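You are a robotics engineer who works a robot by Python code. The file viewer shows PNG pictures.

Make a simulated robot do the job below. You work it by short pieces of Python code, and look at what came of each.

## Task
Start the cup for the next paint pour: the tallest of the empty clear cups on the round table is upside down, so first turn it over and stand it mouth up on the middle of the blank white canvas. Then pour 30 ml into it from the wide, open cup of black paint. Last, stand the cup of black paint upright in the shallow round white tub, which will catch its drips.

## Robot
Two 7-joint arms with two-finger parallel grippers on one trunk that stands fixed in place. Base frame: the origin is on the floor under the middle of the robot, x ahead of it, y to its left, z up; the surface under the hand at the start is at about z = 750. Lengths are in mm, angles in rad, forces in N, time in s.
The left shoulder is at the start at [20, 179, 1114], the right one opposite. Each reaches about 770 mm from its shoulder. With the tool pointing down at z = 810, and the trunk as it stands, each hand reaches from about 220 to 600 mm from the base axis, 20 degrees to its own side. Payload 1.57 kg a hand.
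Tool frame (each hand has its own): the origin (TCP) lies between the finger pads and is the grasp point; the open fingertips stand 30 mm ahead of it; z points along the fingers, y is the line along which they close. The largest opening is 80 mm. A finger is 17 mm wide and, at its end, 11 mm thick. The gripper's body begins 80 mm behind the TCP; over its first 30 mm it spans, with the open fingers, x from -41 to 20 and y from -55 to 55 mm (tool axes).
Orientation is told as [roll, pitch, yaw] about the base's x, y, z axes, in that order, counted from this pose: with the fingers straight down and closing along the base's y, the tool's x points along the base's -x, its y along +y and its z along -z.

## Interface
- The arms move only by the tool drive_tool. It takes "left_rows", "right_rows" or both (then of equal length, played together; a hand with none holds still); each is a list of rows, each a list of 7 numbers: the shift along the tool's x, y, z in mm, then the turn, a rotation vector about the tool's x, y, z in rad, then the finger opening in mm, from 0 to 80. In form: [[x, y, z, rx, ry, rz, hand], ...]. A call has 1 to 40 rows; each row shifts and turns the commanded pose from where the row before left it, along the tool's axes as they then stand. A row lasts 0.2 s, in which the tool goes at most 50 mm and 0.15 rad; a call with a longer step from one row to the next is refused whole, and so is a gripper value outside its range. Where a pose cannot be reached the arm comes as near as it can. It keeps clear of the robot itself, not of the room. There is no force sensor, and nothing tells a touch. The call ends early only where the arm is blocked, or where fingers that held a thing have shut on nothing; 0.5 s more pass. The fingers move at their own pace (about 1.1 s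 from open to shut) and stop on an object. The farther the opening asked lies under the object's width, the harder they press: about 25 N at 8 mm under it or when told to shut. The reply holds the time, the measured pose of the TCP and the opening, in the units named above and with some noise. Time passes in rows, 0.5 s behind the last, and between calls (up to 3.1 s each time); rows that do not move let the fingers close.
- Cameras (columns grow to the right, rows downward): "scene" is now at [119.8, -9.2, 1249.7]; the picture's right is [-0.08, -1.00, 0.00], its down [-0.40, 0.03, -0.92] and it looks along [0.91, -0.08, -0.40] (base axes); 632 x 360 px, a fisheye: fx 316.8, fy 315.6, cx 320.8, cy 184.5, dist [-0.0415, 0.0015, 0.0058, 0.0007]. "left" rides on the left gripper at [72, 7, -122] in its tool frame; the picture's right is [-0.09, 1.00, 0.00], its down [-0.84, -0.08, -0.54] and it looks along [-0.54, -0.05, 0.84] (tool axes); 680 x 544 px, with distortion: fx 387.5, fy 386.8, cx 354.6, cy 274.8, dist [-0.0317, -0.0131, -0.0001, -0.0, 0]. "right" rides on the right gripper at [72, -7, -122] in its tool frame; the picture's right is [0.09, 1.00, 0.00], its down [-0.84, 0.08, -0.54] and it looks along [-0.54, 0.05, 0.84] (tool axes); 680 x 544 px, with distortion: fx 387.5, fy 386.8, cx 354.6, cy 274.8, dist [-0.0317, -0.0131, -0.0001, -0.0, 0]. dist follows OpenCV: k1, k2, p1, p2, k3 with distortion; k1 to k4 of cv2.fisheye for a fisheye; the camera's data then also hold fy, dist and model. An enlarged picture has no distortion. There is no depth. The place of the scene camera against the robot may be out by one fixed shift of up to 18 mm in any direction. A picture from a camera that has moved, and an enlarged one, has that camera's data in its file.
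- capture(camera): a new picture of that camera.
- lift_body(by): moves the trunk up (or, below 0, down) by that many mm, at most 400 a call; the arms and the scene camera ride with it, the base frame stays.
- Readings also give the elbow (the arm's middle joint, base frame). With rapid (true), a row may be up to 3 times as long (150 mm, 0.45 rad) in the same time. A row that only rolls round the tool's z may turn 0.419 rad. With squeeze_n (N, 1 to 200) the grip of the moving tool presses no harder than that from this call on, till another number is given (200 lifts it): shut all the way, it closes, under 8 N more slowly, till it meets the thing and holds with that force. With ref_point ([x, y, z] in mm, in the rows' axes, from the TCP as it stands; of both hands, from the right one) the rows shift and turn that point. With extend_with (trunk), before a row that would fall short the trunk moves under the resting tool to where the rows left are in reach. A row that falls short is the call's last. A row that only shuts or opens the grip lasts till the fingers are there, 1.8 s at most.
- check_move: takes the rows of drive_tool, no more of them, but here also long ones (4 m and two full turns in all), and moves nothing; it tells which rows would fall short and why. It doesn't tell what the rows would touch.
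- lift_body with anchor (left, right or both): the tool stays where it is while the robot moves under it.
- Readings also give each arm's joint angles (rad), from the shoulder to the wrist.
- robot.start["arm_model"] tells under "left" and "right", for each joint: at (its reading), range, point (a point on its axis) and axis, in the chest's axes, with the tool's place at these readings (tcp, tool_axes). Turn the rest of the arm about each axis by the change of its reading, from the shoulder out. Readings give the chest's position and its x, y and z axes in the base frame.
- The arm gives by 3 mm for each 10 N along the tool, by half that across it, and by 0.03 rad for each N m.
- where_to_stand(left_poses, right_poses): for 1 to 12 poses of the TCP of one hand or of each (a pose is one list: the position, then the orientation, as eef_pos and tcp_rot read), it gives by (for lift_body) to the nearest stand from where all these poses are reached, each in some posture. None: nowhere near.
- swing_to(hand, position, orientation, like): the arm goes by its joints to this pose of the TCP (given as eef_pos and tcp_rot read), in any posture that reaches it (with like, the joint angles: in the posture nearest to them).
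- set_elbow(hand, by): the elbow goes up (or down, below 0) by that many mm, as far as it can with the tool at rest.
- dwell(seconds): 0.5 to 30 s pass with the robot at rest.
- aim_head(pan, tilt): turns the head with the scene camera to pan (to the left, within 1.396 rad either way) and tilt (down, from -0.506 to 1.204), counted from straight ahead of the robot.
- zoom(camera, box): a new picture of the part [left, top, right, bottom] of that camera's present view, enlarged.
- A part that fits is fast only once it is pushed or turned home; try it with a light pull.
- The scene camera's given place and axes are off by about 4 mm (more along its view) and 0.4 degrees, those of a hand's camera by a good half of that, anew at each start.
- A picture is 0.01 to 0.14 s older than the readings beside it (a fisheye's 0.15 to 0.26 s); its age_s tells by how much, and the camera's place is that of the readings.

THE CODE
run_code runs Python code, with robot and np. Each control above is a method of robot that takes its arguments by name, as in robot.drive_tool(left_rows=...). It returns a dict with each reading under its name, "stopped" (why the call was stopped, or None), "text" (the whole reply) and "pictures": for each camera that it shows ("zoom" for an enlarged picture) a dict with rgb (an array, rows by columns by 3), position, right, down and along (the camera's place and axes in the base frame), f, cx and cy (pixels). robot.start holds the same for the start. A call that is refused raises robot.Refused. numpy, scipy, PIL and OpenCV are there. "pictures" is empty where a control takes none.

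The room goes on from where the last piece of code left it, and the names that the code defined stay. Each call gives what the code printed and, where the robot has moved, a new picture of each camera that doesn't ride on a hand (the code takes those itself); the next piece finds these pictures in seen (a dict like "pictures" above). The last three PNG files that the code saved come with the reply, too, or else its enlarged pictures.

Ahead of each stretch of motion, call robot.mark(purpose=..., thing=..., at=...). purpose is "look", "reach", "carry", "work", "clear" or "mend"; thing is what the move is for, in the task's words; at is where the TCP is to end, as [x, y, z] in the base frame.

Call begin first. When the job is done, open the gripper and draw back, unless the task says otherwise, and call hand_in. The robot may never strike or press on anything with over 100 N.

Request:
begin()

```text
The code runs in /workdir/runs/start0.
time_s: 0.0
left_eef_pos: [400.4, -7.5, 1084.1]
left_tcp_rot: [0.0, 0.001, -0.001]
left_finger_gap: 80.0
left_joint angles: [1.756, 0.213, -1.189, 1.422, 1.702, -2.011, 1.274]
left_elbow: [301.2, 214.0, 1177.9]
right_eef_pos: [379.8, -404.8, 1067.3]
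right_tcp_rot: [-0.001, 0.0, 0.002]
right_finger_gap: 80.1
right_joint angles: [-0.394, 2.155, 0.407, 1.463, 2.108, -1.578, 0.129]
right_elbow: [108.4, -415.6, 1260.8]
trunk travel left (down, up): [-167.0, 403.0]
chest position: [-0.4, 0.1, 1113.9]
chest axes: [[1.0, 0.0, 0.0], [0.0, 1.0, 0.0], [0.0, 0.0, 1.0]]
head pan, tilt: [-0.084, 0.408]
at 0 s; pictures: scene
```

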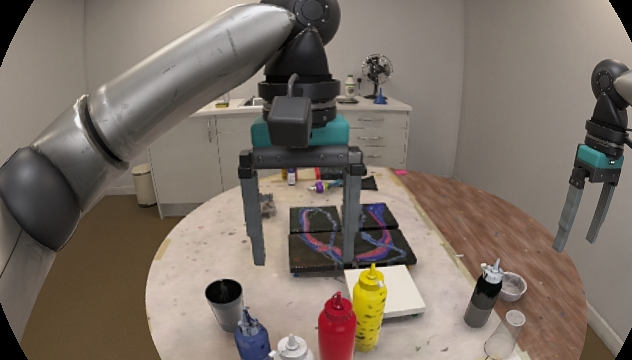

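```python
from PIL import Image
import json
print(robot.start.keys())
print(robot.start['arm_model'])
def save(p,name,scale=1):
    im=Image.fromarray(p['rgb'])
    if scale!=1: im=im.resize((int(im.width*scale),int(im.height*scale)),Image.LANCZOS)
    im.save(name)
def meta(p): return {k:v for k,v in p.items() if k!='rgb'}
S0=robot.capture(camera='scene')['pictures']['scene']
L0=robot.capture(camera='left')['pictures']['left']
R0=robot.capture(camera='right')['pictures']['right']
for p in (S0,L0,R0): print(meta(p))
save(S0,'s0.png',2);save(L0,'l0.png',1.5);save(R0,'r0.png',1.5)
```

```text
dict_keys(['stopped', 'text', 'time_s', 'left_eef_pos', 'left_tcp_rot', 'left_finger_gap', 'left_joint angles', 'left_elbow', 'right_eef_pos', 'right_tcp_rot', 'right_finger_gap', 'right_joint angles', 'right_elbow', 'trunk travel left (down, up)', 'chest position', 'chest axes', 'head pan, tilt', 'pictures', 'arm_model'])
{'left': {'at': [1.75493, 0.21206, -1.18787, 1.42209, 1.701, -2.0101, 1.27444], 'range': [[-1.15192, 2.96706], [-0.40143, 2.56563], [-2.56563, 2.56563], [0.03491, 2.51327], [-2.86234, 2.86234], [-2.00713, 2.00713], [-3.00197, 3.00197]], 'point': [[20.0, 113.2, 0.0], [20.0, 179.2, 0.0], [104.0, 197.6, 15.6], [303.4, 214.9, 63.5], [352.5, 150.1, 103.4], [400.9, -8.1, 181.2], [400.8, -8.1, 126.2]], 'axis': [[0.0, -1.0, 0.0], [-0.1831, 0.0, 0.9831], [-0.9611, -0.2105, -0.179], [0.2472, -0.3653, -0.8975], [-0.2645, 0.8656, -0.4252], [-0.9564, -0.2922, 0.0002], [0.0002, -0.0001, 1.0]], 'slides': [False, False, False, False, False, False, False], 'tcp': [400.8, -8.1, -28.8], 'tool_axes': [[-1.0, -0.0002, 0.0002], [-0.0002, 1.0, 0.0001], [-0.0002, 0.0001, -1.0]]}, 'right': {'at': [-0.39427, 2.15618, 0.40701, 1.46346, 2.10888, -1.5776, 0.12863], 'range': [[-1.15192, 2.96706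], [-0.40143, 2.56563], [-2.56563, 2.56563], [0.03491, 2.51327], [-2.86234, 2.86234], [-2.00713, 2.00713], [-3.00197, 3.00197]], 'point': [[20.0, -113.2, 0.0], [20.0, -179.2, 0.0], [38.5, -252.0, 44.6], [109.4, -415.7, 147.2], [197.7, -428.8, 162.3], [379.0, -405.4, 163.5], [379.0, -405.4, 108.5]], 'axis': [[0.0, -1.0, 0.0], [-0.9233, 0.0, 0.3842], [0.2123, -0.8335, 0.5102], [-0.0715, 0.5074, 0.8587], [0.9917, 0.1282, 0.0068], [0.1282, -0.9917, 0.0], [0.0001, 0.0, -1.0]], 'slides': [False, False, False, False, False, False, False], 'tcp': [379.0, -405.4, -46.5], 'tool_axes': [[-1.0, 0.0001, -0.0001], [0.0001, 1.0, 0.0], [0.0001, 0.0, -1.0]]}}
{'position': array([ 119.8,   -9.2, 1249.7]), 'right': array([-0.0829, -0.9966,  0.    ]), 'down': array([-0.3952,  0.0329, -0.918 ]), 'along': array([ 0.9148, -0.0761, -0.3966]), 'f': 316.8, 'cx': 320.8, 'cy': 184.5, 'fy': 315.6, 'dist': array([-0.0415,  0.0015,  0.0058,  0.0007]), 'model': 'fisheye', 'age_s': 0.211}
{'position': array([ 3.275e+02, -7.000e-01,  1.207e+03]), 'right': array([ 0.0918,  0.9958, -0.    ]), 'down': array([ 0.8371, -0.0771,  0.5416]), 'along': array([ 0.5394, -0.0496, -0.8407]), 'f': 387.5, 'cx': 354.6, 'cy': 274.8, 'fy': 386.8, 'dist': array([-0.0317, -0.0131, -0.0001, -0.    ,  0.    ]), 'model': 'radial', 'age_s': 0.032}
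{'position': array([ 307. , -411.8, 1188. ]), 'right': array([-9.270e-02,  9.957e-01, -6.000e-04]), 'down': array([0.8366, 0.0781, 0.5423]), 'along': array([ 0.54  ,  0.0498, -0.8401]), 'f': 387.5, 'cx': 354.6, 'cy': 274.8, 'fy': 386.8, 'dist': array([-0.0317, -0.0131, -0.0001, -0.    ,  0.    ]), 'model': 'radial', 'age_s': 0.025}
at 0 s; pictures: s0.png, l0.png, r0.png
```

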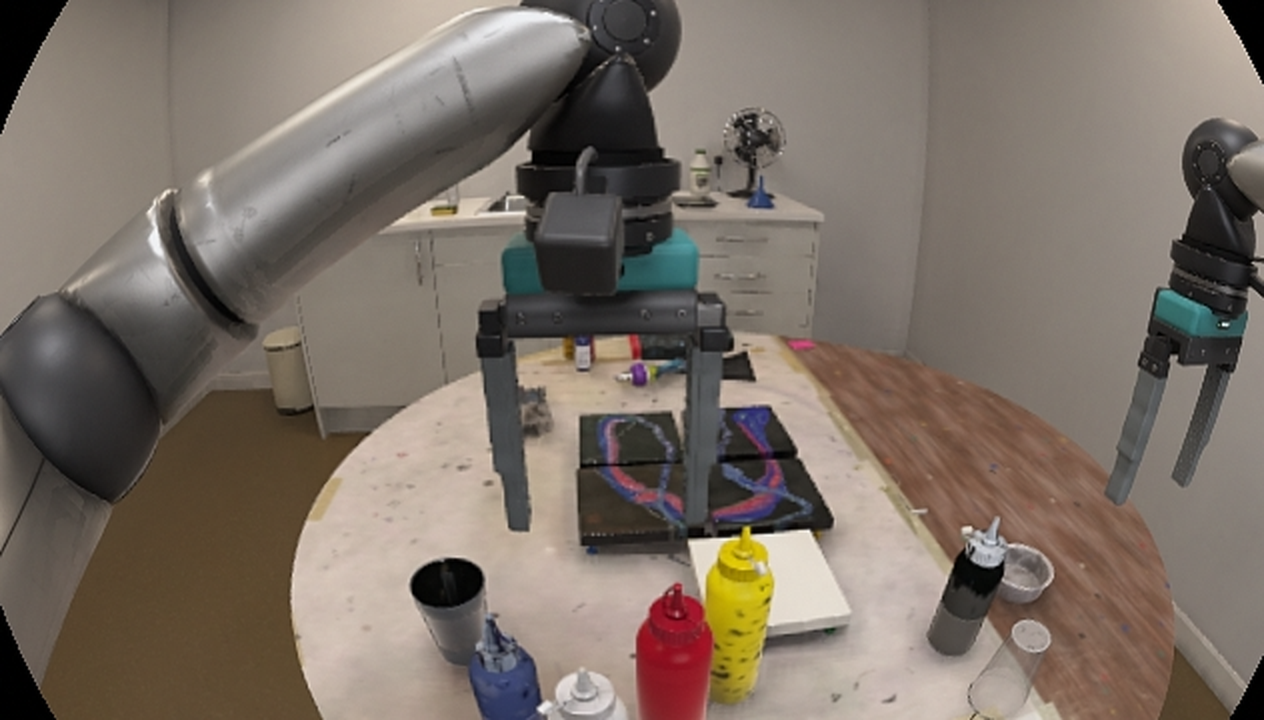

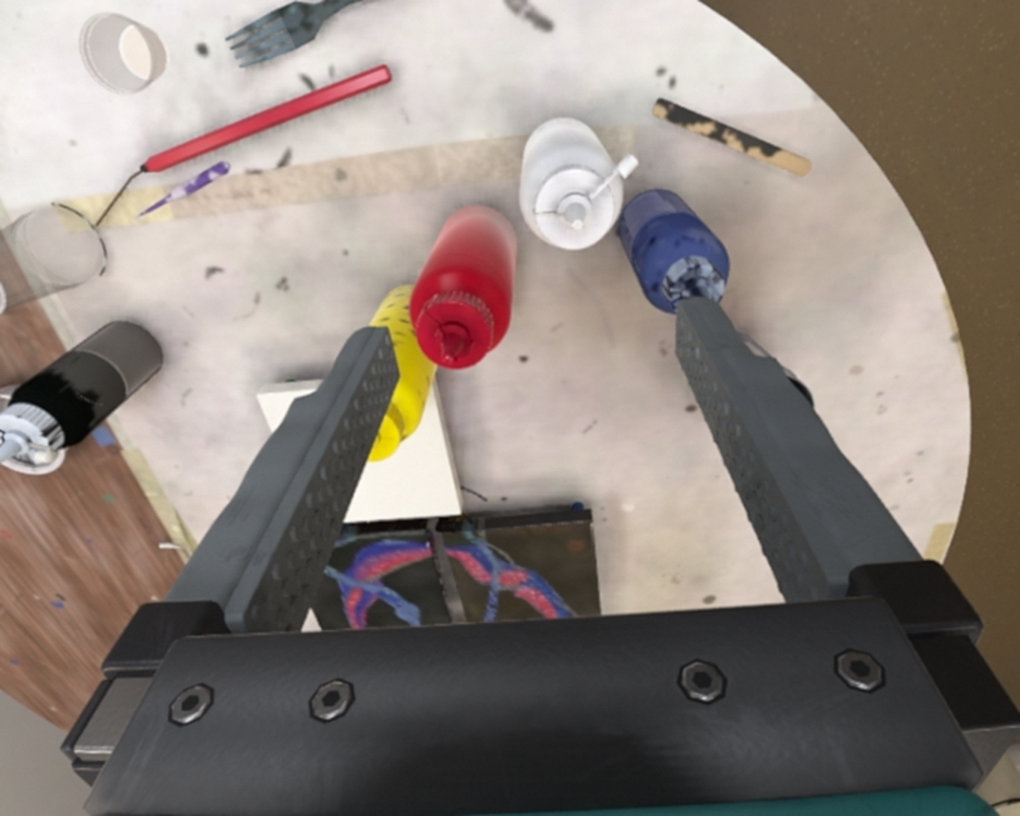

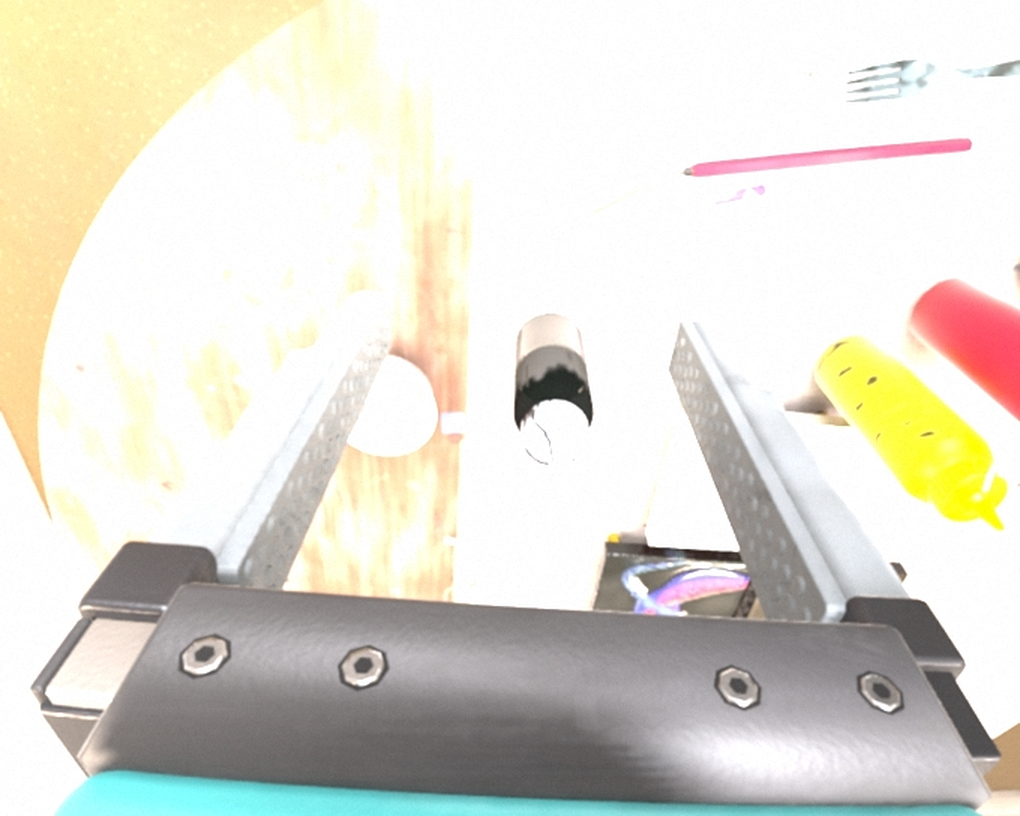

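```python
robot.mark(purpose="look", thing="the cups on the round table", at=[400,-8,1084])
r=robot.aim_head(pan=-0.2,tilt=0.85)
print(r['text'])
S1=robot.capture(camera='scene')['pictures']['scene']
print(meta(S1))
save(S1,'s1.png',2.5)
R1=robot.capture(camera='right')['pictures']['right']; save(R1,'r1.png',1.5)
```

```text
time_s: 1.3
left_eef_pos: [400.4, -7.5, 1084.1]
left_tcp_rot: [0.0, 0.001, -0.001]
left_finger_gap: 80.0
left_joint angles: [1.756, 0.213, -1.189, 1.422, 1.702, -2.011, 1.274]
left_elbow: [301.2, 214.0, 1177.9]
right_eef_pos: [379.8, -404.8, 1067.3]
right_tcp_rot: [-0.001, 0.0, 0.002]
right_finger_gap: 80.1
right_joint angles: [-0.394, 2.155, 0.407, 1.463, 2.108, -1.578, 0.129]
right_elbow: [108.4, -415.6, 1260.8]
trunk travel left (down, up): [-167.0, 403.0]
chest position: [-0.4, 0.1, 1113.9]
chest axes: [[1.0, 0.0, 0.0], [0.0, 1.0, 0.0], [0.0, 0.0, 1.0]]
head pan, tilt: [-0.201, 0.852]
{'position': array([  98.9,  -18.2, 1204.4]), 'right': array([-0.2002, -0.9798,  0.    ]), 'down': array([-0.7369,  0.1505, -0.659 ]), 'along': array([ 0.6457, -0.1319, -0.7521]), 'f': 316.8, 'cx': 320.8, 'cy': 184.5, 'fy': 315.6, 'dist': array([-0.0415,  0.0015,  0.0058,  0.0007]), 'model': 'fisheye', 'age_s': 0.2}
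at 1 s; pictures: scene, s1.png, r1.png
```

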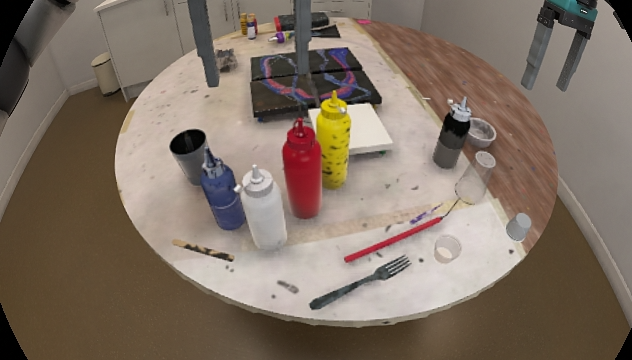

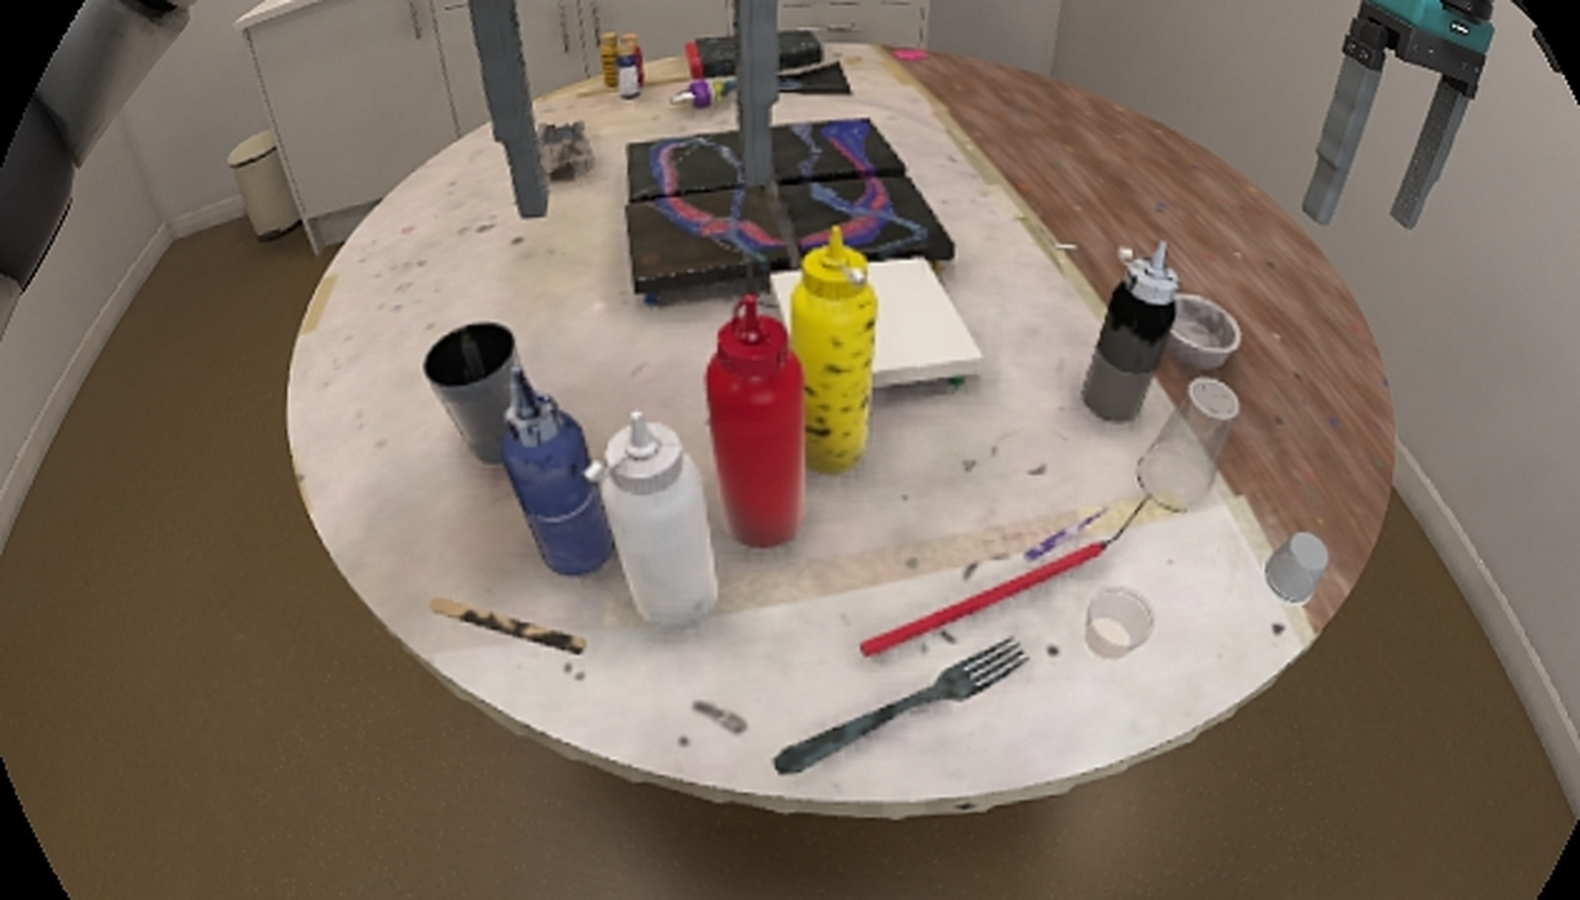

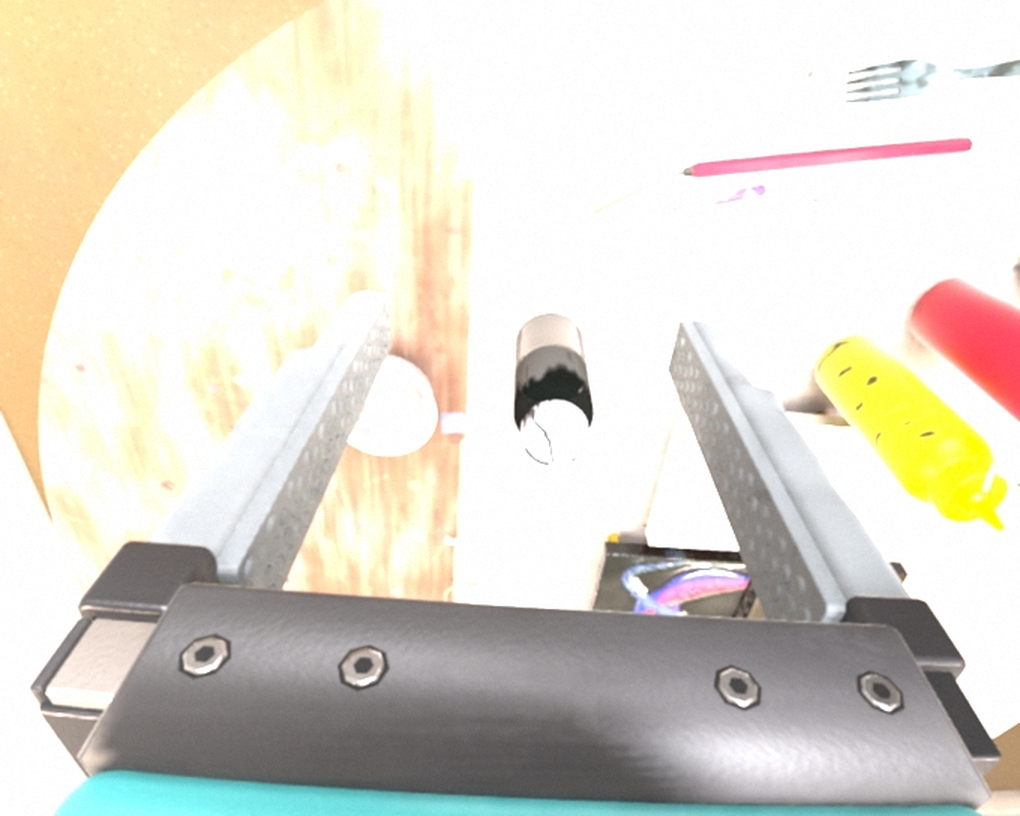

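```python
def zoom(cam,box,name=None):
    p=robot.zoom(camera=cam,box=box)['pictures']['zoom']
    if name: save(p,name)
    return p
Z1=zoom('scene',[420,90,540,250],'z1.png')
Z2=zoom('scene',[155,115,245,205],'z2.png')
Z3=zoom('scene',[290,80,410,170],'z3.png')
for p in (Z1,Z2,Z3): print(p['rgb'].shape,meta(p))
```

```text
(632, 632, 3) {'position': array([  98.9,  -18.2, 1204.4]), 'right': array([-0.2002, -0.9798,  0.    ]), 'down': array([-0.7369,  0.1505, -0.659 ]), 'along': array([ 0.6457, -0.1319, -0.7521]), 'f': 975.6, 'cx': -278.3, 'cy': 376.9, 'age_s': 0.2}
(632, 632, 3) {'position': array([  98.9,  -18.2, 1204.4]), 'right': array([-0.2002, -0.9798,  0.    ]), 'down': array([-0.7369,  0.1505, -0.659 ]), 'along': array([ 0.6457, -0.1319, -0.7521]), 'f': 1790.6, 'cx': 1070.2, 'cy': 475.8, 'age_s': 0.2}
(632, 632, 3) {'position': array([  98.9,  -18.2, 1204.4]), 'right': array([-0.2002, -0.9798,  0.    ]), 'down': array([-0.7369,  0.1505, -0.659 ]), 'along': array([ 0.6457, -0.1319, -0.7521]), 'f': 1559.7, 'cx': 158.7, 'cy': 630.1, 'age_s': 0.2}
at 1 s; pictures: z1.png, z2.png, z3.png
```

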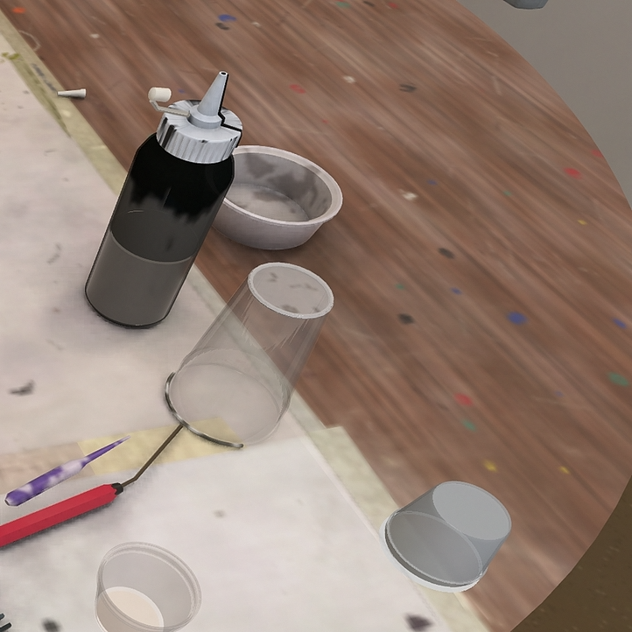

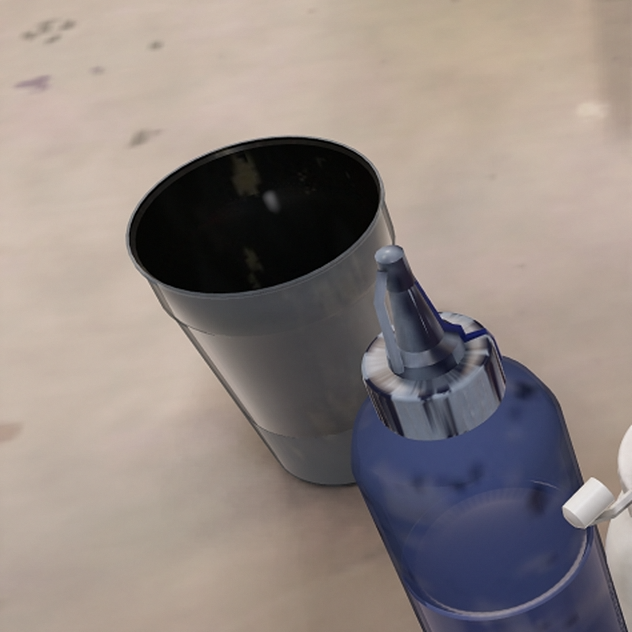

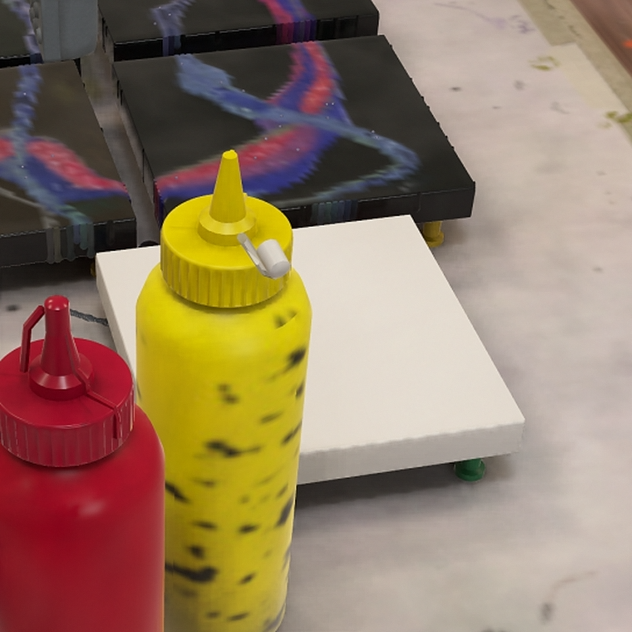

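```python
import cv2
from scipy.spatial.transform import Rotation as Rot
from scipy.optimize import least_squares
def Kmat(p): return np.array([[p['f'],0,p['cx']],[0,p.get('fy',p['f']),p['cy']],[0,0,1.]])
def ray(p,uv):
    uv=np.array(uv,float).reshape(-1,1,2)
    if p.get('model')=='fisheye': n=cv2.fisheye.undistortPoints(uv,Kmat(p),np.array(p['dist'],float))
    elif 'dist' in p: n=cv2.undistortPoints(uv,Kmat(p),np.array(p['dist'],float))
    else: n=(uv-[p['cx'],p['cy']])/p['f']
    n=n.reshape(-1,2)
    d=n[:,:1]*p['right']+n[:,1:]*p['down']+p['along']
    d/=np.linalg.norm(d,axis=1,keepdims=True)
    return d if len(d)>1 else d[0]
def proj(p,X):
    X=np.array(X,float).reshape(-1,3)-p['position']
    c=np.stack([X@p['right'],X@p['down'],X@p['along']],1)
    if p.get('model')=='fisheye': u,_=cv2.fisheye.projectPoints(c.reshape(-1,1,3),np.zeros(3),np.zeros(3),Kmat(p),np.array(p['dist'],float))
    else: u,_=cv2.projectPoints(c.reshape(-1,1,3),np.zeros(3),np.zeros(3),Kmat(p),np.array(p.get('dist',np.zeros(5)),float))
    u=u.reshape(-1,2)
    return u if len(u)>1 else u[0]
def onz(p,uv,z):
    d=ray(p,uv); o=p['position']
    return o+d*((z-o[2])/d[...,2])[...,None] if d.ndim>1 else o+d*(z-o[2])/d[2]
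def tri(*obs):
    A=np.zeros((3,3));b=np.zeros(3)
    for p,uv in obs:
        d=ray(p,uv);M=np.eye(3)-np.outer(d,d);A+=M;b+=M@p['position']
    X=np.linalg.solve(A,b)
    return X.round(1),[round(float(np.linalg.norm(np.cross(X-p['position'],ray(p,uv)))),1) for p,uv in obs]
ZL1=zoom('left',[0,0,280,280],'z1.png')
ZL2=zoom('left',[260,60,560,360],'z2.png')
Z4=zoom('scene',[330,170,480,320],'z3.png')
```

```text
at 1 s; pictures: z1.png, z2.png, z3.png
```

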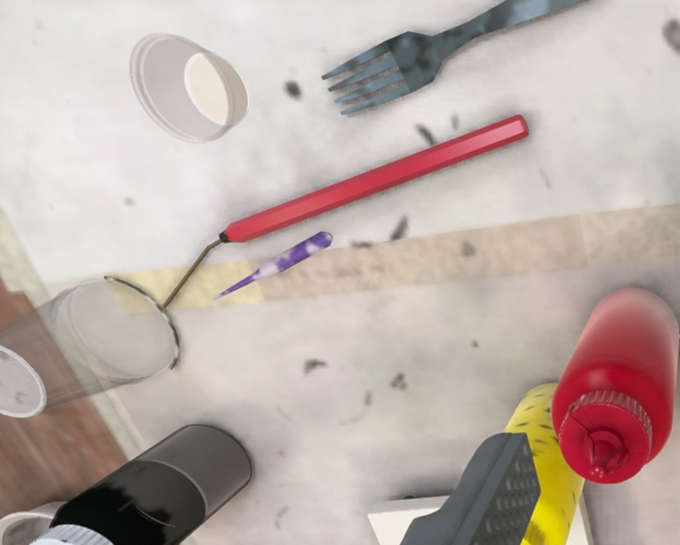

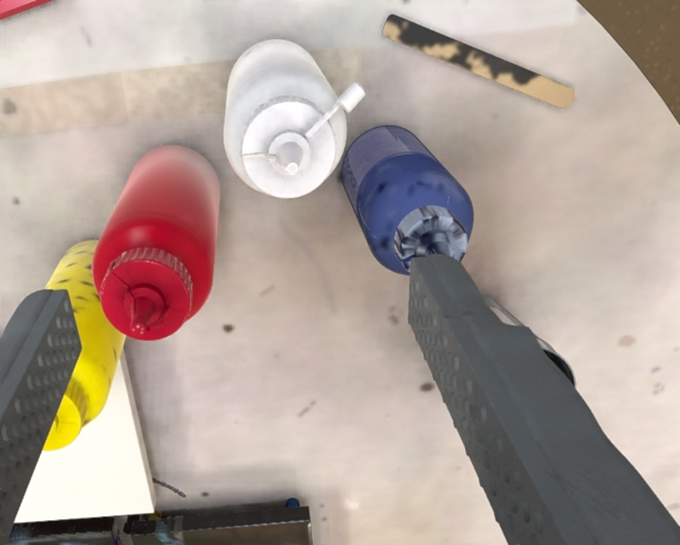

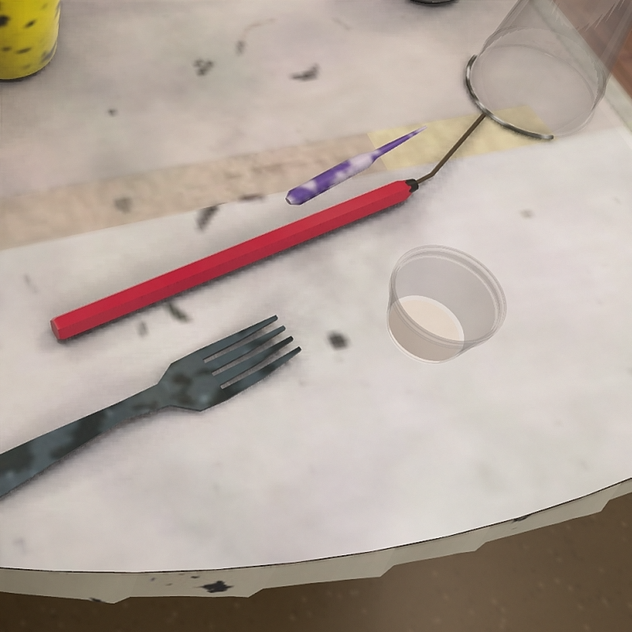

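```python
for a,b in [((337,340),(292,89)),((112,112),(475,344)),((203,67),(400,381)),((124,203),(467,249)),((421,129),(217,297)),((417,183),(220,237))]:
    print(tri((Z4,a),(ZL1,b)), onz(Z4,a,750).round(1), onz(ZL1,b,750).round(1))
print('pencil tip L-R',tri((ZL1,(220,237)),(R0,(684/1.5,172/1.5))))
print('pencil end L-R',tri((ZL1,(526,126)),(R0,(971/1.5,145/1.5))))
print('yellow tip',tri((Z3,(231,152)),(R0,(1002/1.5,527/1.5))))
print('red tip',tri((Z3,(57,299)),(ZL2,(140,330))))
print('white tip',tri((S1,(637/2.5,414/2.5)),(ZL2,(292,169))))
print('canvas near right',tri((Z3,(524,421)),(ZL1,(368,514))))
print('canvas far left',tri((Z3,(96,253)),(ZL2,(155,512))))
print('canvas far right',tri((Z3,(410,215)),(R0,(645/1.5,546/1.5))))
print('black tip',tri((Z1,(225,73)),(R0,(556/1.5,462/1.5))))
ZR1=zoom('right',[200,60,520,380],'z1.png')
Z5=zoom('scene',[445,140,510,210],'z2.png')
Z6=zoom('scene',[450,105,505,160],'z3.png')
```

```text
(array([ 304.7, -241.1,  718.4]), [0.6, 0.6]) [ 291.5 -227.2  750. ] [ 306.1 -225.   750. ]
(array([ 466.7, -176.7,  710.9]), [1.2, 1.2]) [ 438.  -165.3  750. ] [ 455.6 -161.7  750. ]
(array([ 489. , -239.8,  710.6]), [1.0, 1.0]) [ 458.3 -223.1  750. ] [ 476.  -219.9  750. ]
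(array([ 402.1, -163.4,  716.3]), [1.4, 1.4]) [ 381.4 -154.7  750. ] [ 396.8 -150.8  750. ]
(array([ 416.5, -342.5,  716.4]), [0.1, 0.1]) [ 394.7 -320.3  750. ] [ 410.4 -319.   750. ]
(array([ 379. , -318.5,  723.2]), [0.5, 0.5]) [ 363.5 -302.3  750. ] [ 376.  -300.3  750. ]
pencil tip L-R (array([ 375.2, -297.8,  753.7]), [0.5, 0.5])
pencil end L-R (array([334.6, -98.7, 753.6]), [0.8, 0.8])
yellow tip (array([ 509.4, -122.7,  948. ]), [4.7, 4.7])
red tip (array([471.5, -61.7, 924. ]), [2.2, 2.2])
white tip (array([410.4,  12.7, 901.8]), [2.6, 2.6])
canvas near right (array([ 579.3, -280.8,  747.3]), [0.1, 0.1])
canvas far left (array([ 751.3, -117.6,  738.9]), [1.8, 1.8])
canvas far right (array([ 710.7, -264.1,  776.1]), [6.4, 6.4])
black tip (array([ 510.8, -379.8,  916.6]), [3.5, 3.5])
at 1 s; pictures: z1.png, z2.png, z3.png
```

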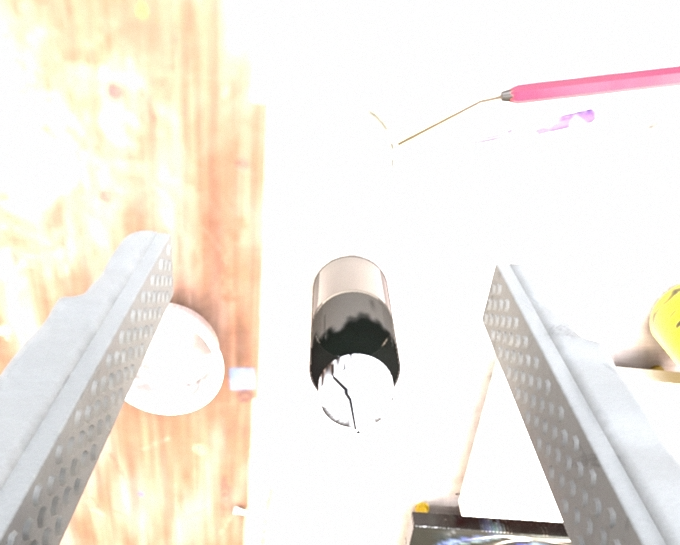

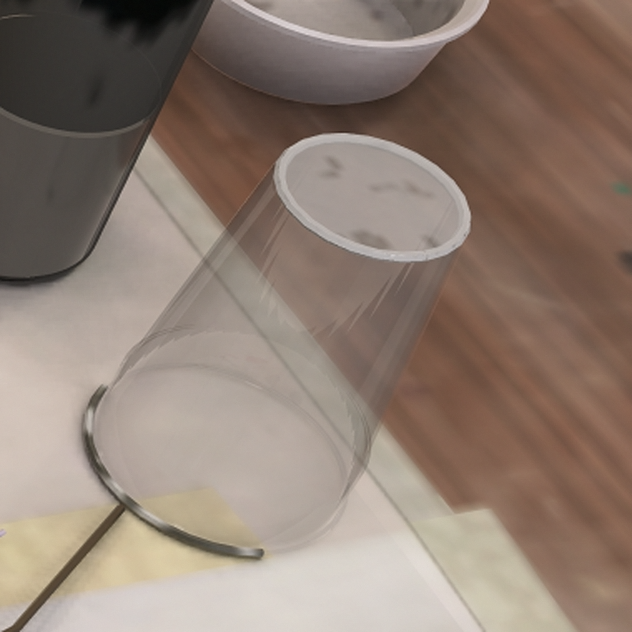

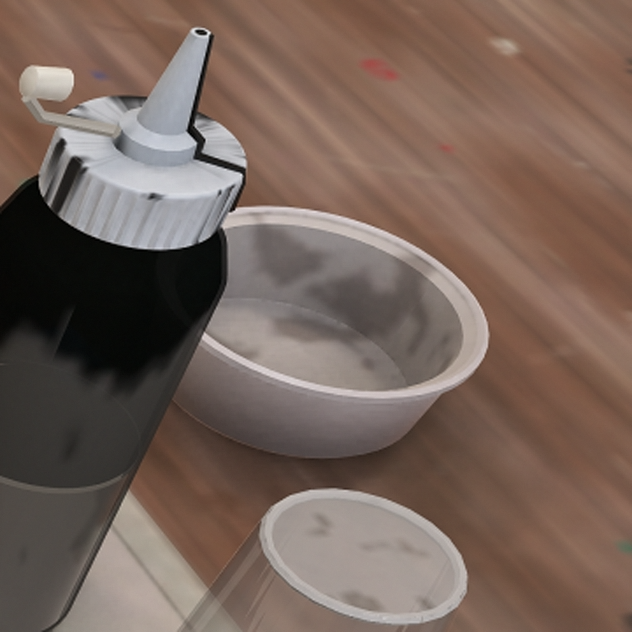

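```python
Z7=zoom('scene',[440,170,490,220],'z1.png')
ZL3=zoom('left',[0,110,110,220],'z2.png')
Z8=zoom('scene',[160,210,310,320],'z3.png')
```

```text
at 1 s; pictures: z1.png, z2.png, z3.png
```

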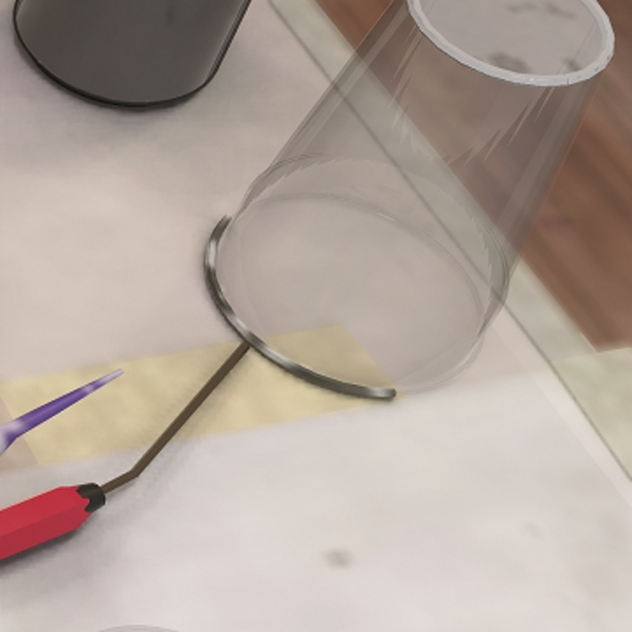

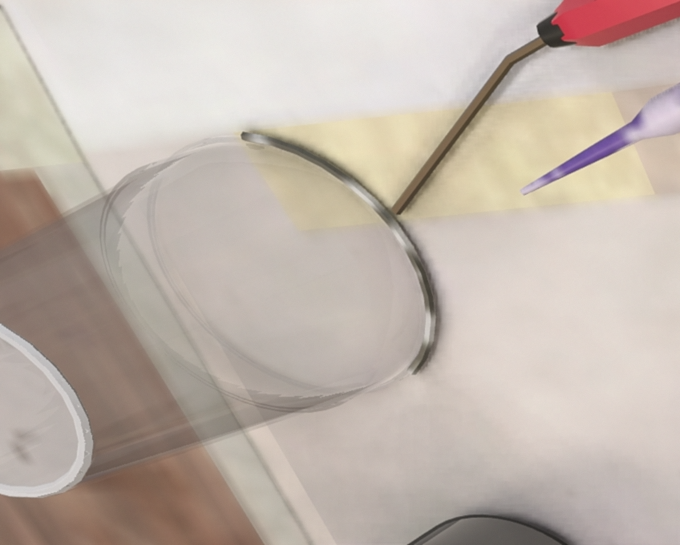

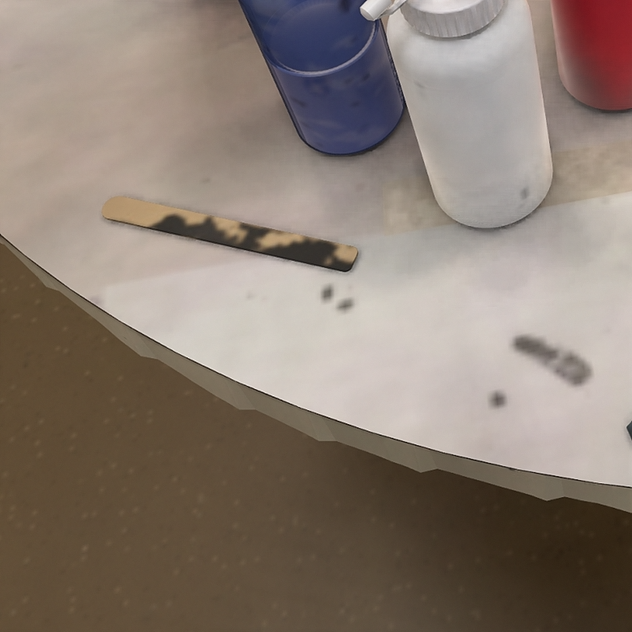

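```python
Z9=zoom('scene',[180,0,330,110],'z1.png')
Z10=zoom('scene',[510,20,600,110],'z2.png')
ZR2=zoom('right',[400,10,680,290],'z3.png')
```

```text
at 1 s; pictures: z1.png, z2.png, z3.png
```

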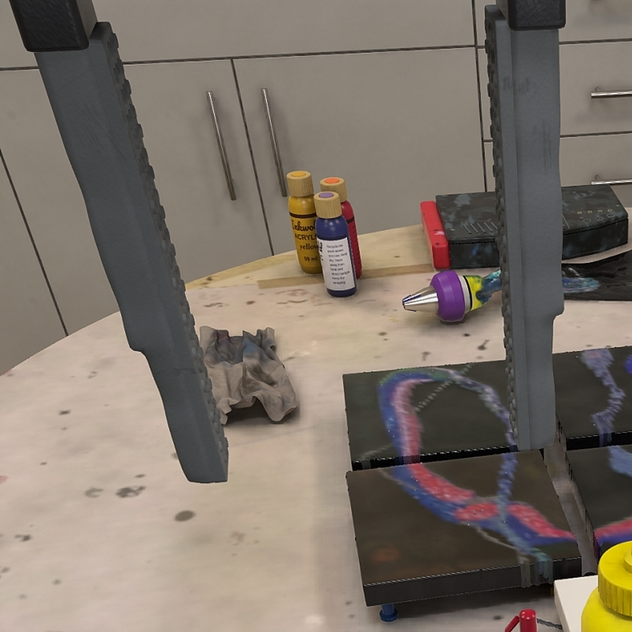

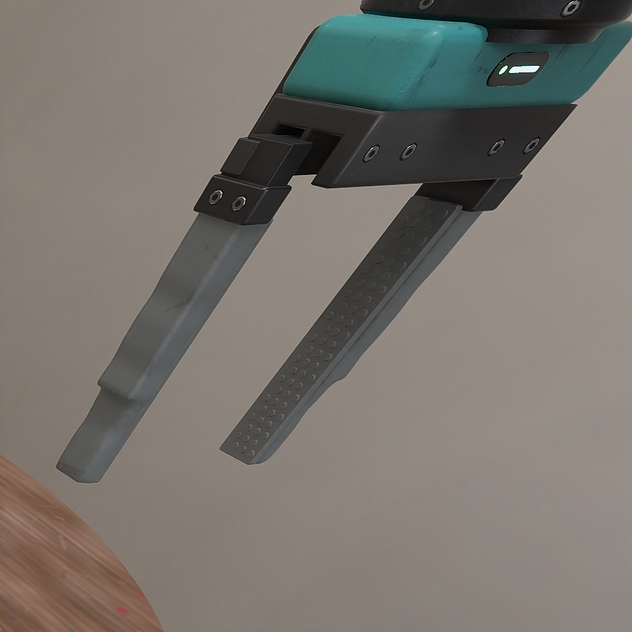

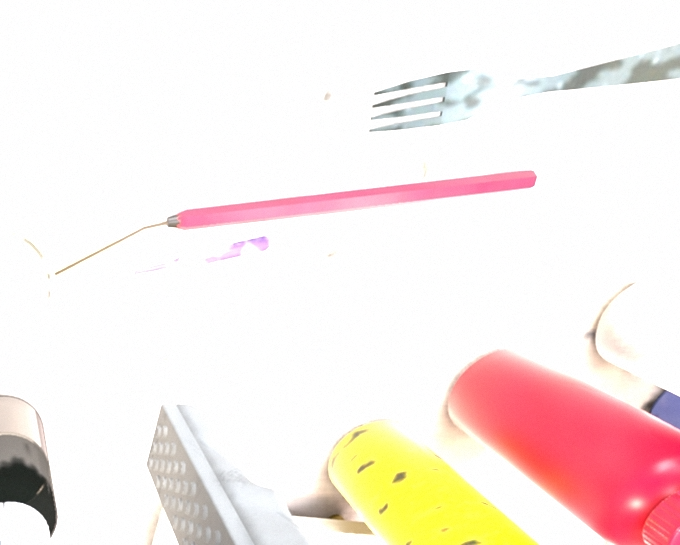

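```python
for p in (S0,S1,Z1,Z2,Z3,Z4,Z5,Z6,Z7,Z8,Z9,Z10): p['cam']='scene'
for p in (L0,ZL1,ZL2,ZL3): p['cam']='left'
for p in (R0,R1,ZR1,ZR2): p['cam']='right'
CAL={'scene':np.zeros(6),'left':np.zeros(6),'right':np.zeros(6)}
def cor(p,cal=None):
    c=(cal or CAL)[p['cam']]
    M=np.stack([p['right'],p['down'],p['along']],1)
    M2=M@Rot.from_rotvec(c[3:]).as_matrix()
    q=dict(p); q['right'],q['down'],q['along']=M2.T
    q['position']=p['position']+(c[:3] if p['cam']=='scene' else M@c[:3])
    return q
# (obs list, height above the table or None)
PTS=[([(Z4,(337,340)),(ZL1,(292,89)),(ZR2,(327,96))],0),
([(Z4,(112,112)),(ZL1,(475,344))],0),
([(Z4,(203,67)),(ZL1,(400,381))],0),
([(Z4,(124,203)),(ZL1,(467,249))],0),
([(Z7,(122,373)),(ZL3,(523,192))],None),
([(Z7,(136,475)),(ZL3,(509,60)),(ZR2,(145,228))],None),
([(Z7,(247,345)),(ZL3,(396,213)),(ZR2,(55,274))],None),
([(Z7,(394,394)),(ZL3,(243,135))],None),
([(Z4,(56,329)),(ZL1,(526,126)),(ZR2,(536,178))],None),
([(Z4,(277,317)),(ZL1,(341,113)),(ZR2,(370,130))],None),
([(Z4,(301,348)),(ZL1,(322,77)),(ZR2,(374,93))],None),
([(Z3,(231,152)),(R0,(1002/1.5,527/1.5))],None),
([(Z3,(57,299)),(ZL2,(140,330))],None),
([(Z3,(524,421)),(ZL1,(368,514))],None),
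([(Z3,(96,253)),(ZL2,(155,512))],None),
([(Z3,(410,215)),(ZR1,(461,515))],None),
([(Z8,(327,293)),(L0,(662/1.5,70/1.5))],None),
([(Z8,(104,208)),(ZL2,(574,98))],2),
([(Z8,(355,260)),(ZL2,(386,25))],2),
]
PTS.pop(16)
# known points: fingertips (end face centres)
KN=[(Z9,(207,480),[400.4-6,-7.5+45.5,1054.1]),(Z9,(536,447),[400.4-6,-7.5-45.5,1054.1]),(Z10,(79,474),[379.8,-404.8+45.5,1037.3]),(Z10,(243,456),[379.8,-404.8-45.5,1037.3])]
def run_ba(PTS,KN,verbose=True):
    X0=np.array([tri(*o)[0] for o,h in PTS])
    def res(x):
        cal={'scene':x[0:6],'left':x[6:12],'right':x[12:18]}; zt=x[18]; X=x[19:].reshape(-1,3)
        r=[]
        for (o,h),Xi in zip(PTS,X):
            for p,uv in o:
                q=cor(p,cal); d=ray(q,uv); v=Xi-q['position']; v/=np.linalg.norm(v)
                r+=list((v-d)/0.0015)
            if h is not None: r.append((Xi[2]-zt-h)/0.5)
        for p,uv,Xi in KN:
            q=cor(p,cal); d=ray(q,uv); v=np.array(Xi)-q['position']; v/=np.linalg.norm(v); r+=list((v-d)/0.004)
        r+=list(x[0:3]/11)+list(x[3:6]/0.007)+list(x[6:9]/2.2)+list(x[9:12]/0.005)+list(x[12:15]/2.2)+list(x[15:18]/0.005)+[(zt-750)/6]
        return np.array(r)
    s=least_squares(res,np.r_[np.zeros(18),750,X0.ravel()],x_scale='jac')
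    return s
s=run_ba(PTS,KN)
np.set_printoptions(suppress=True,precision=3,linewidth=160)
print(s.x[:18].reshape(3,6),s.x[18],s.cost); print(s.x[19:].reshape(-1,3).round(1)); print(s.fun.round(1))
CAL={'scene':s.x[0:6],'left':s.x[6:12],'right':s.x[12:18]}; ZT=s.x[18]
```

```text
[[12.025  5.36   5.001  0.001  0.002  0.   ]
 [-1.939 -0.912  0.614  0.     0.     0.   ]
 [-0.219  1.482 -1.223 -0.001  0.     0.001]] 749.9379043326103 6.30301387739238
[[ 306.  -225.8  749.9]
 [ 454.6 -162.9  749.9]
 [ 475.  -221.2  749.9]
 [ 396.4 -152.   750. ]
 [ 410.6 -322.8  750.2]
 [ 380.2 -309.5  753.3]
 [ 412.3 -357.3  749.9]
 [ 391.3 -384.8  750.2]
 [ 334.   -99.4  757.4]
 [ 319.3 -200.1  757. ]
 [ 302.4 -204.6  756.9]
 [ 515.3 -118.6  951.7]
 [ 456.5  -55.7  950.4]
 [ 556.3 -257.6  786.7]
 [ 706.9 -105.9  785.6]
 [ 713.3 -259.3  781.8]
 [ 422.8  196.4  751.9]
 [ 371.9   80.2  751.9]]
[-0.2 -0.6  0.2  0.6  0.4 -0.2 -0.4  0.1  0.1 -0.   0.  -0.1  0.1 -0.   0.1 -0.  -0.  -0.   0.2 -0.1  0.  -0.2  0.1 -0.  -0.7 -0.2 -0.4  0.6  0.2  0.   0.2
  0.  -0.   0.  -0.   0.  -0.   0.3  0.1  0.1 -0.1  0.1 -0.1 -0.1 -0.1 -0.  -0.3  0.1 -0.2 -0.5 -0.2  0.   0.6  0.1  0.2 -0.   0.  -0.   0.  -0.   0.   0.6
  0.4  0.2 -0.9 -0.  -0.   0.4 -0.4 -0.2  0.  -0.2  0.1  0.2  0.1 -0.1 -0.2  0.  -0.  -0.3  0.1 -0.1  0.6 -0.2  0.1 -0.3  0.1  0.1 -0.3 -0.1 -0.4  0.3  0.1
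  0.4 -0.   0.4 -0.1  0.  -0.3  0.1  0.  -0.1  0.1 -0.   0.1 -0.1 -0.   0.4 -0.1  0.  -0.3  0.1  0.2  0.1  0.2 -0.2 -0.1 -0.2  0.1  0.   0.1 -0.1 -0.  -0.
 -0.   0.5 -0.   0.3 -0.5  0.  -0.  -0.2  0.  -0.7 -0.2  0.   0.3 -0.   0.2 -0.   0.3 -0.1 -0.2  0.5  1.1  0.5  0.5  0.2  0.2  0.  -0.9 -0.4  0.3  0.1  0.1
  0.  -0.1  0.7 -0.6 -0.1  0.1  0.2 -0. ]
at 1 s; pictures: none, as the robot has not moved
```

```python
def circ(c,r,n=200,R=np.eye(3)):
    t=np.linspace(0,2*np.pi,n); return np.array(c)+(np.stack([r*np.cos(t),r*np.sin(t),0*t],1)@R.T)
def cfit(p,uvs,z):
    P=onz(cor(p),uvs,z)[:,:2]
    s=least_squares(lambda x:np.linalg.norm(P-x[:2],axis=1)-x[2],np.r_[P.mean(0),30])
    return s.x.round(1),round(float(np.abs(s.fun).max()),2)
def overlay(p,curves,name,scale=1.6):
    im=cv2.resize(p['rgb'],None,fx=scale,fy=scale,interpolation=cv2.INTER_CUBIC).copy()
    for c in curves:
        u=(proj(cor(p),c).reshape(-1,2)+.5)*scale-.5
        for a in u[::3] if len(u)>20 else u: cv2.circle(im,(int(round(a[0])),int(round(a[1]))),1 if len(u)>20 else 3,(0,255,0),-1)
    Image.fromarray(im).save(name)
top=[(274,175),(290,146),(340,133),(400,146),(450,180),(470,220),(455,250),(410,262),(350,251),(300,219)]
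print('clear mouth',cfit(Z5,[(95,420),(105,470),(140,510),(200,543),(265,553),(320,537),(345,505),(345,470),(280,398),(200,368),(160,363)],750))
print('clear mouth L',cfit(ZL3,[(240,137),(200,141),(165,163),(148,205),(160,270),(230,355),(320,392),(380,385),(420,340),(415,270),(350,190)],750))
for z in (830,840,850,860,870): print(z,cfit(Z5,top,z),cfit(ZL3,[(2,325),(45,355),(80,400),(92,440),(80,480),(40,497),(2,494)],z))
rim=[(126,237),(140,198),(190,158),(250,139),(300,136),(350,148),(378,172),(385,197),(370,235),(320,273),(260,294),(210,298),(160,287),(133,262)]
for z in (840,850,860,870,880): print('black rim',z,cfit(Z2,rim,z))
print('black base',cfit(Z2,[(280,460),(292,474),(310,482),(330,485),(352,484)],750))
trim=[(240,208),(290,207),(350,217),(420,247),(470,290),(489,335),(475,372),(440,393),(380,399),(300,386),(240,360),(203,335)]
for z in (770,780,785,790,800): print('tub rim',z,cfit(Z6,trim,z),cfit(ZR1,[(126,402),(150,413),(180,415),(210,400),(224,370),(212,343)],z))
print('tub base',cfit(Z6,[(178,403),(210,428),(260,449),(320,458),(370,452),(400,437)],750))
```

```text
clear mouth (array([ 423.3, -391.3,   32.4]), 1.43)
clear mouth L (array([ 424. , -392.2,   32.4]), 0.69)
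830 (array([ 437.1, -406.8,   22.6]), 0.47) (array([ 428. , -406.7,   22.5]), 0.24)
840 (array([ 428.5, -396.4,   22. ]), 0.46) (array([ 425.3, -396. ,   21.9]), 0.23)
850 (array([ 419.9, -386. ,   21.4]), 0.45) (array([ 422.6, -385.2,   21.3]), 0.23)
860 (array([ 411.3, -375.7,   20.9]), 0.43) (array([ 419.9, -374.5,   20.7]), 0.22)
870 (array([ 402.7, -365.3,   20.3]), 0.42) (array([ 417.2, -363.7,   20.1]), 0.21)
black rim 840 (array([588.2, 150.5,  39.2]), 1.05)
black rim 850 (array([575.3, 146. ,  38.2]), 1.02)
black rim 860 (array([562.3, 141.6,  37.1]), 0.99)
black rim 870 (array([549.4, 137.2,  36. ]), 0.97)
black rim 880 (array([536.5, 132.8,  35. ]), 0.94)
black base (array([578.1, 145.9,  26.5]), 0.12)
tub rim 770 (array([ 591.7, -522.2,   46.4]), 0.8) (array([ 589.7, -516.3,   46.8]), 1.02)
tub rim 780 (array([ 580.8, -510.6,   45.4]), 0.78) (array([ 583. , -513.8,   45.7]), 1.0)
tub rim 785 (array([ 575.3, -504.8,   44.9]), 0.77) (array([ 579.6, -512.6,   45.1]), 0.99)
tub rim 790 (array([ 569.9, -499. ,   44.3]), 0.76) (array([ 576.3, -511.4,   44.6]), 0.97)
tub rim 800 (array([ 558.9, -487.4,   43.3]), 0.74) (array([ 569.5, -508.9,   43.4]), 0.95)
tub base (array([ 581.6, -510.4,   37.5]), 0.33)
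at 1 s; pictures: none, as the robot has not moved
```

```python
def zoom(cam,box,name=None,scale=1):
    p=robot.zoom(camera=cam,box=[int(b) for b in box])['pictures']['zoom']; p['cam']=cam
    if name: save(p,name,scale)
    return p
def cap(cam,name=None,scale=1.5):
    p=robot.capture(camera=cam)['pictures'][cam]; p['cam']=cam
    if name: save(p,name,scale)
    return p
Z11=zoom('scene',[162,124,226,188])
g=(255*(Z11['rgb']/255.)**0.6).astype(np.uint8); Image.fromarray(g).resize((1264,1264),Image.LANCZOS).save('z1.png')
Z12=zoom('scene',[430,130,580,310],'z2.png',1.5)
Z13=zoom('scene',[180,80,360,260],'z3.png',1.5)
```

```text
at 1 s; pictures: z1.png, z2.png, z3.png
```

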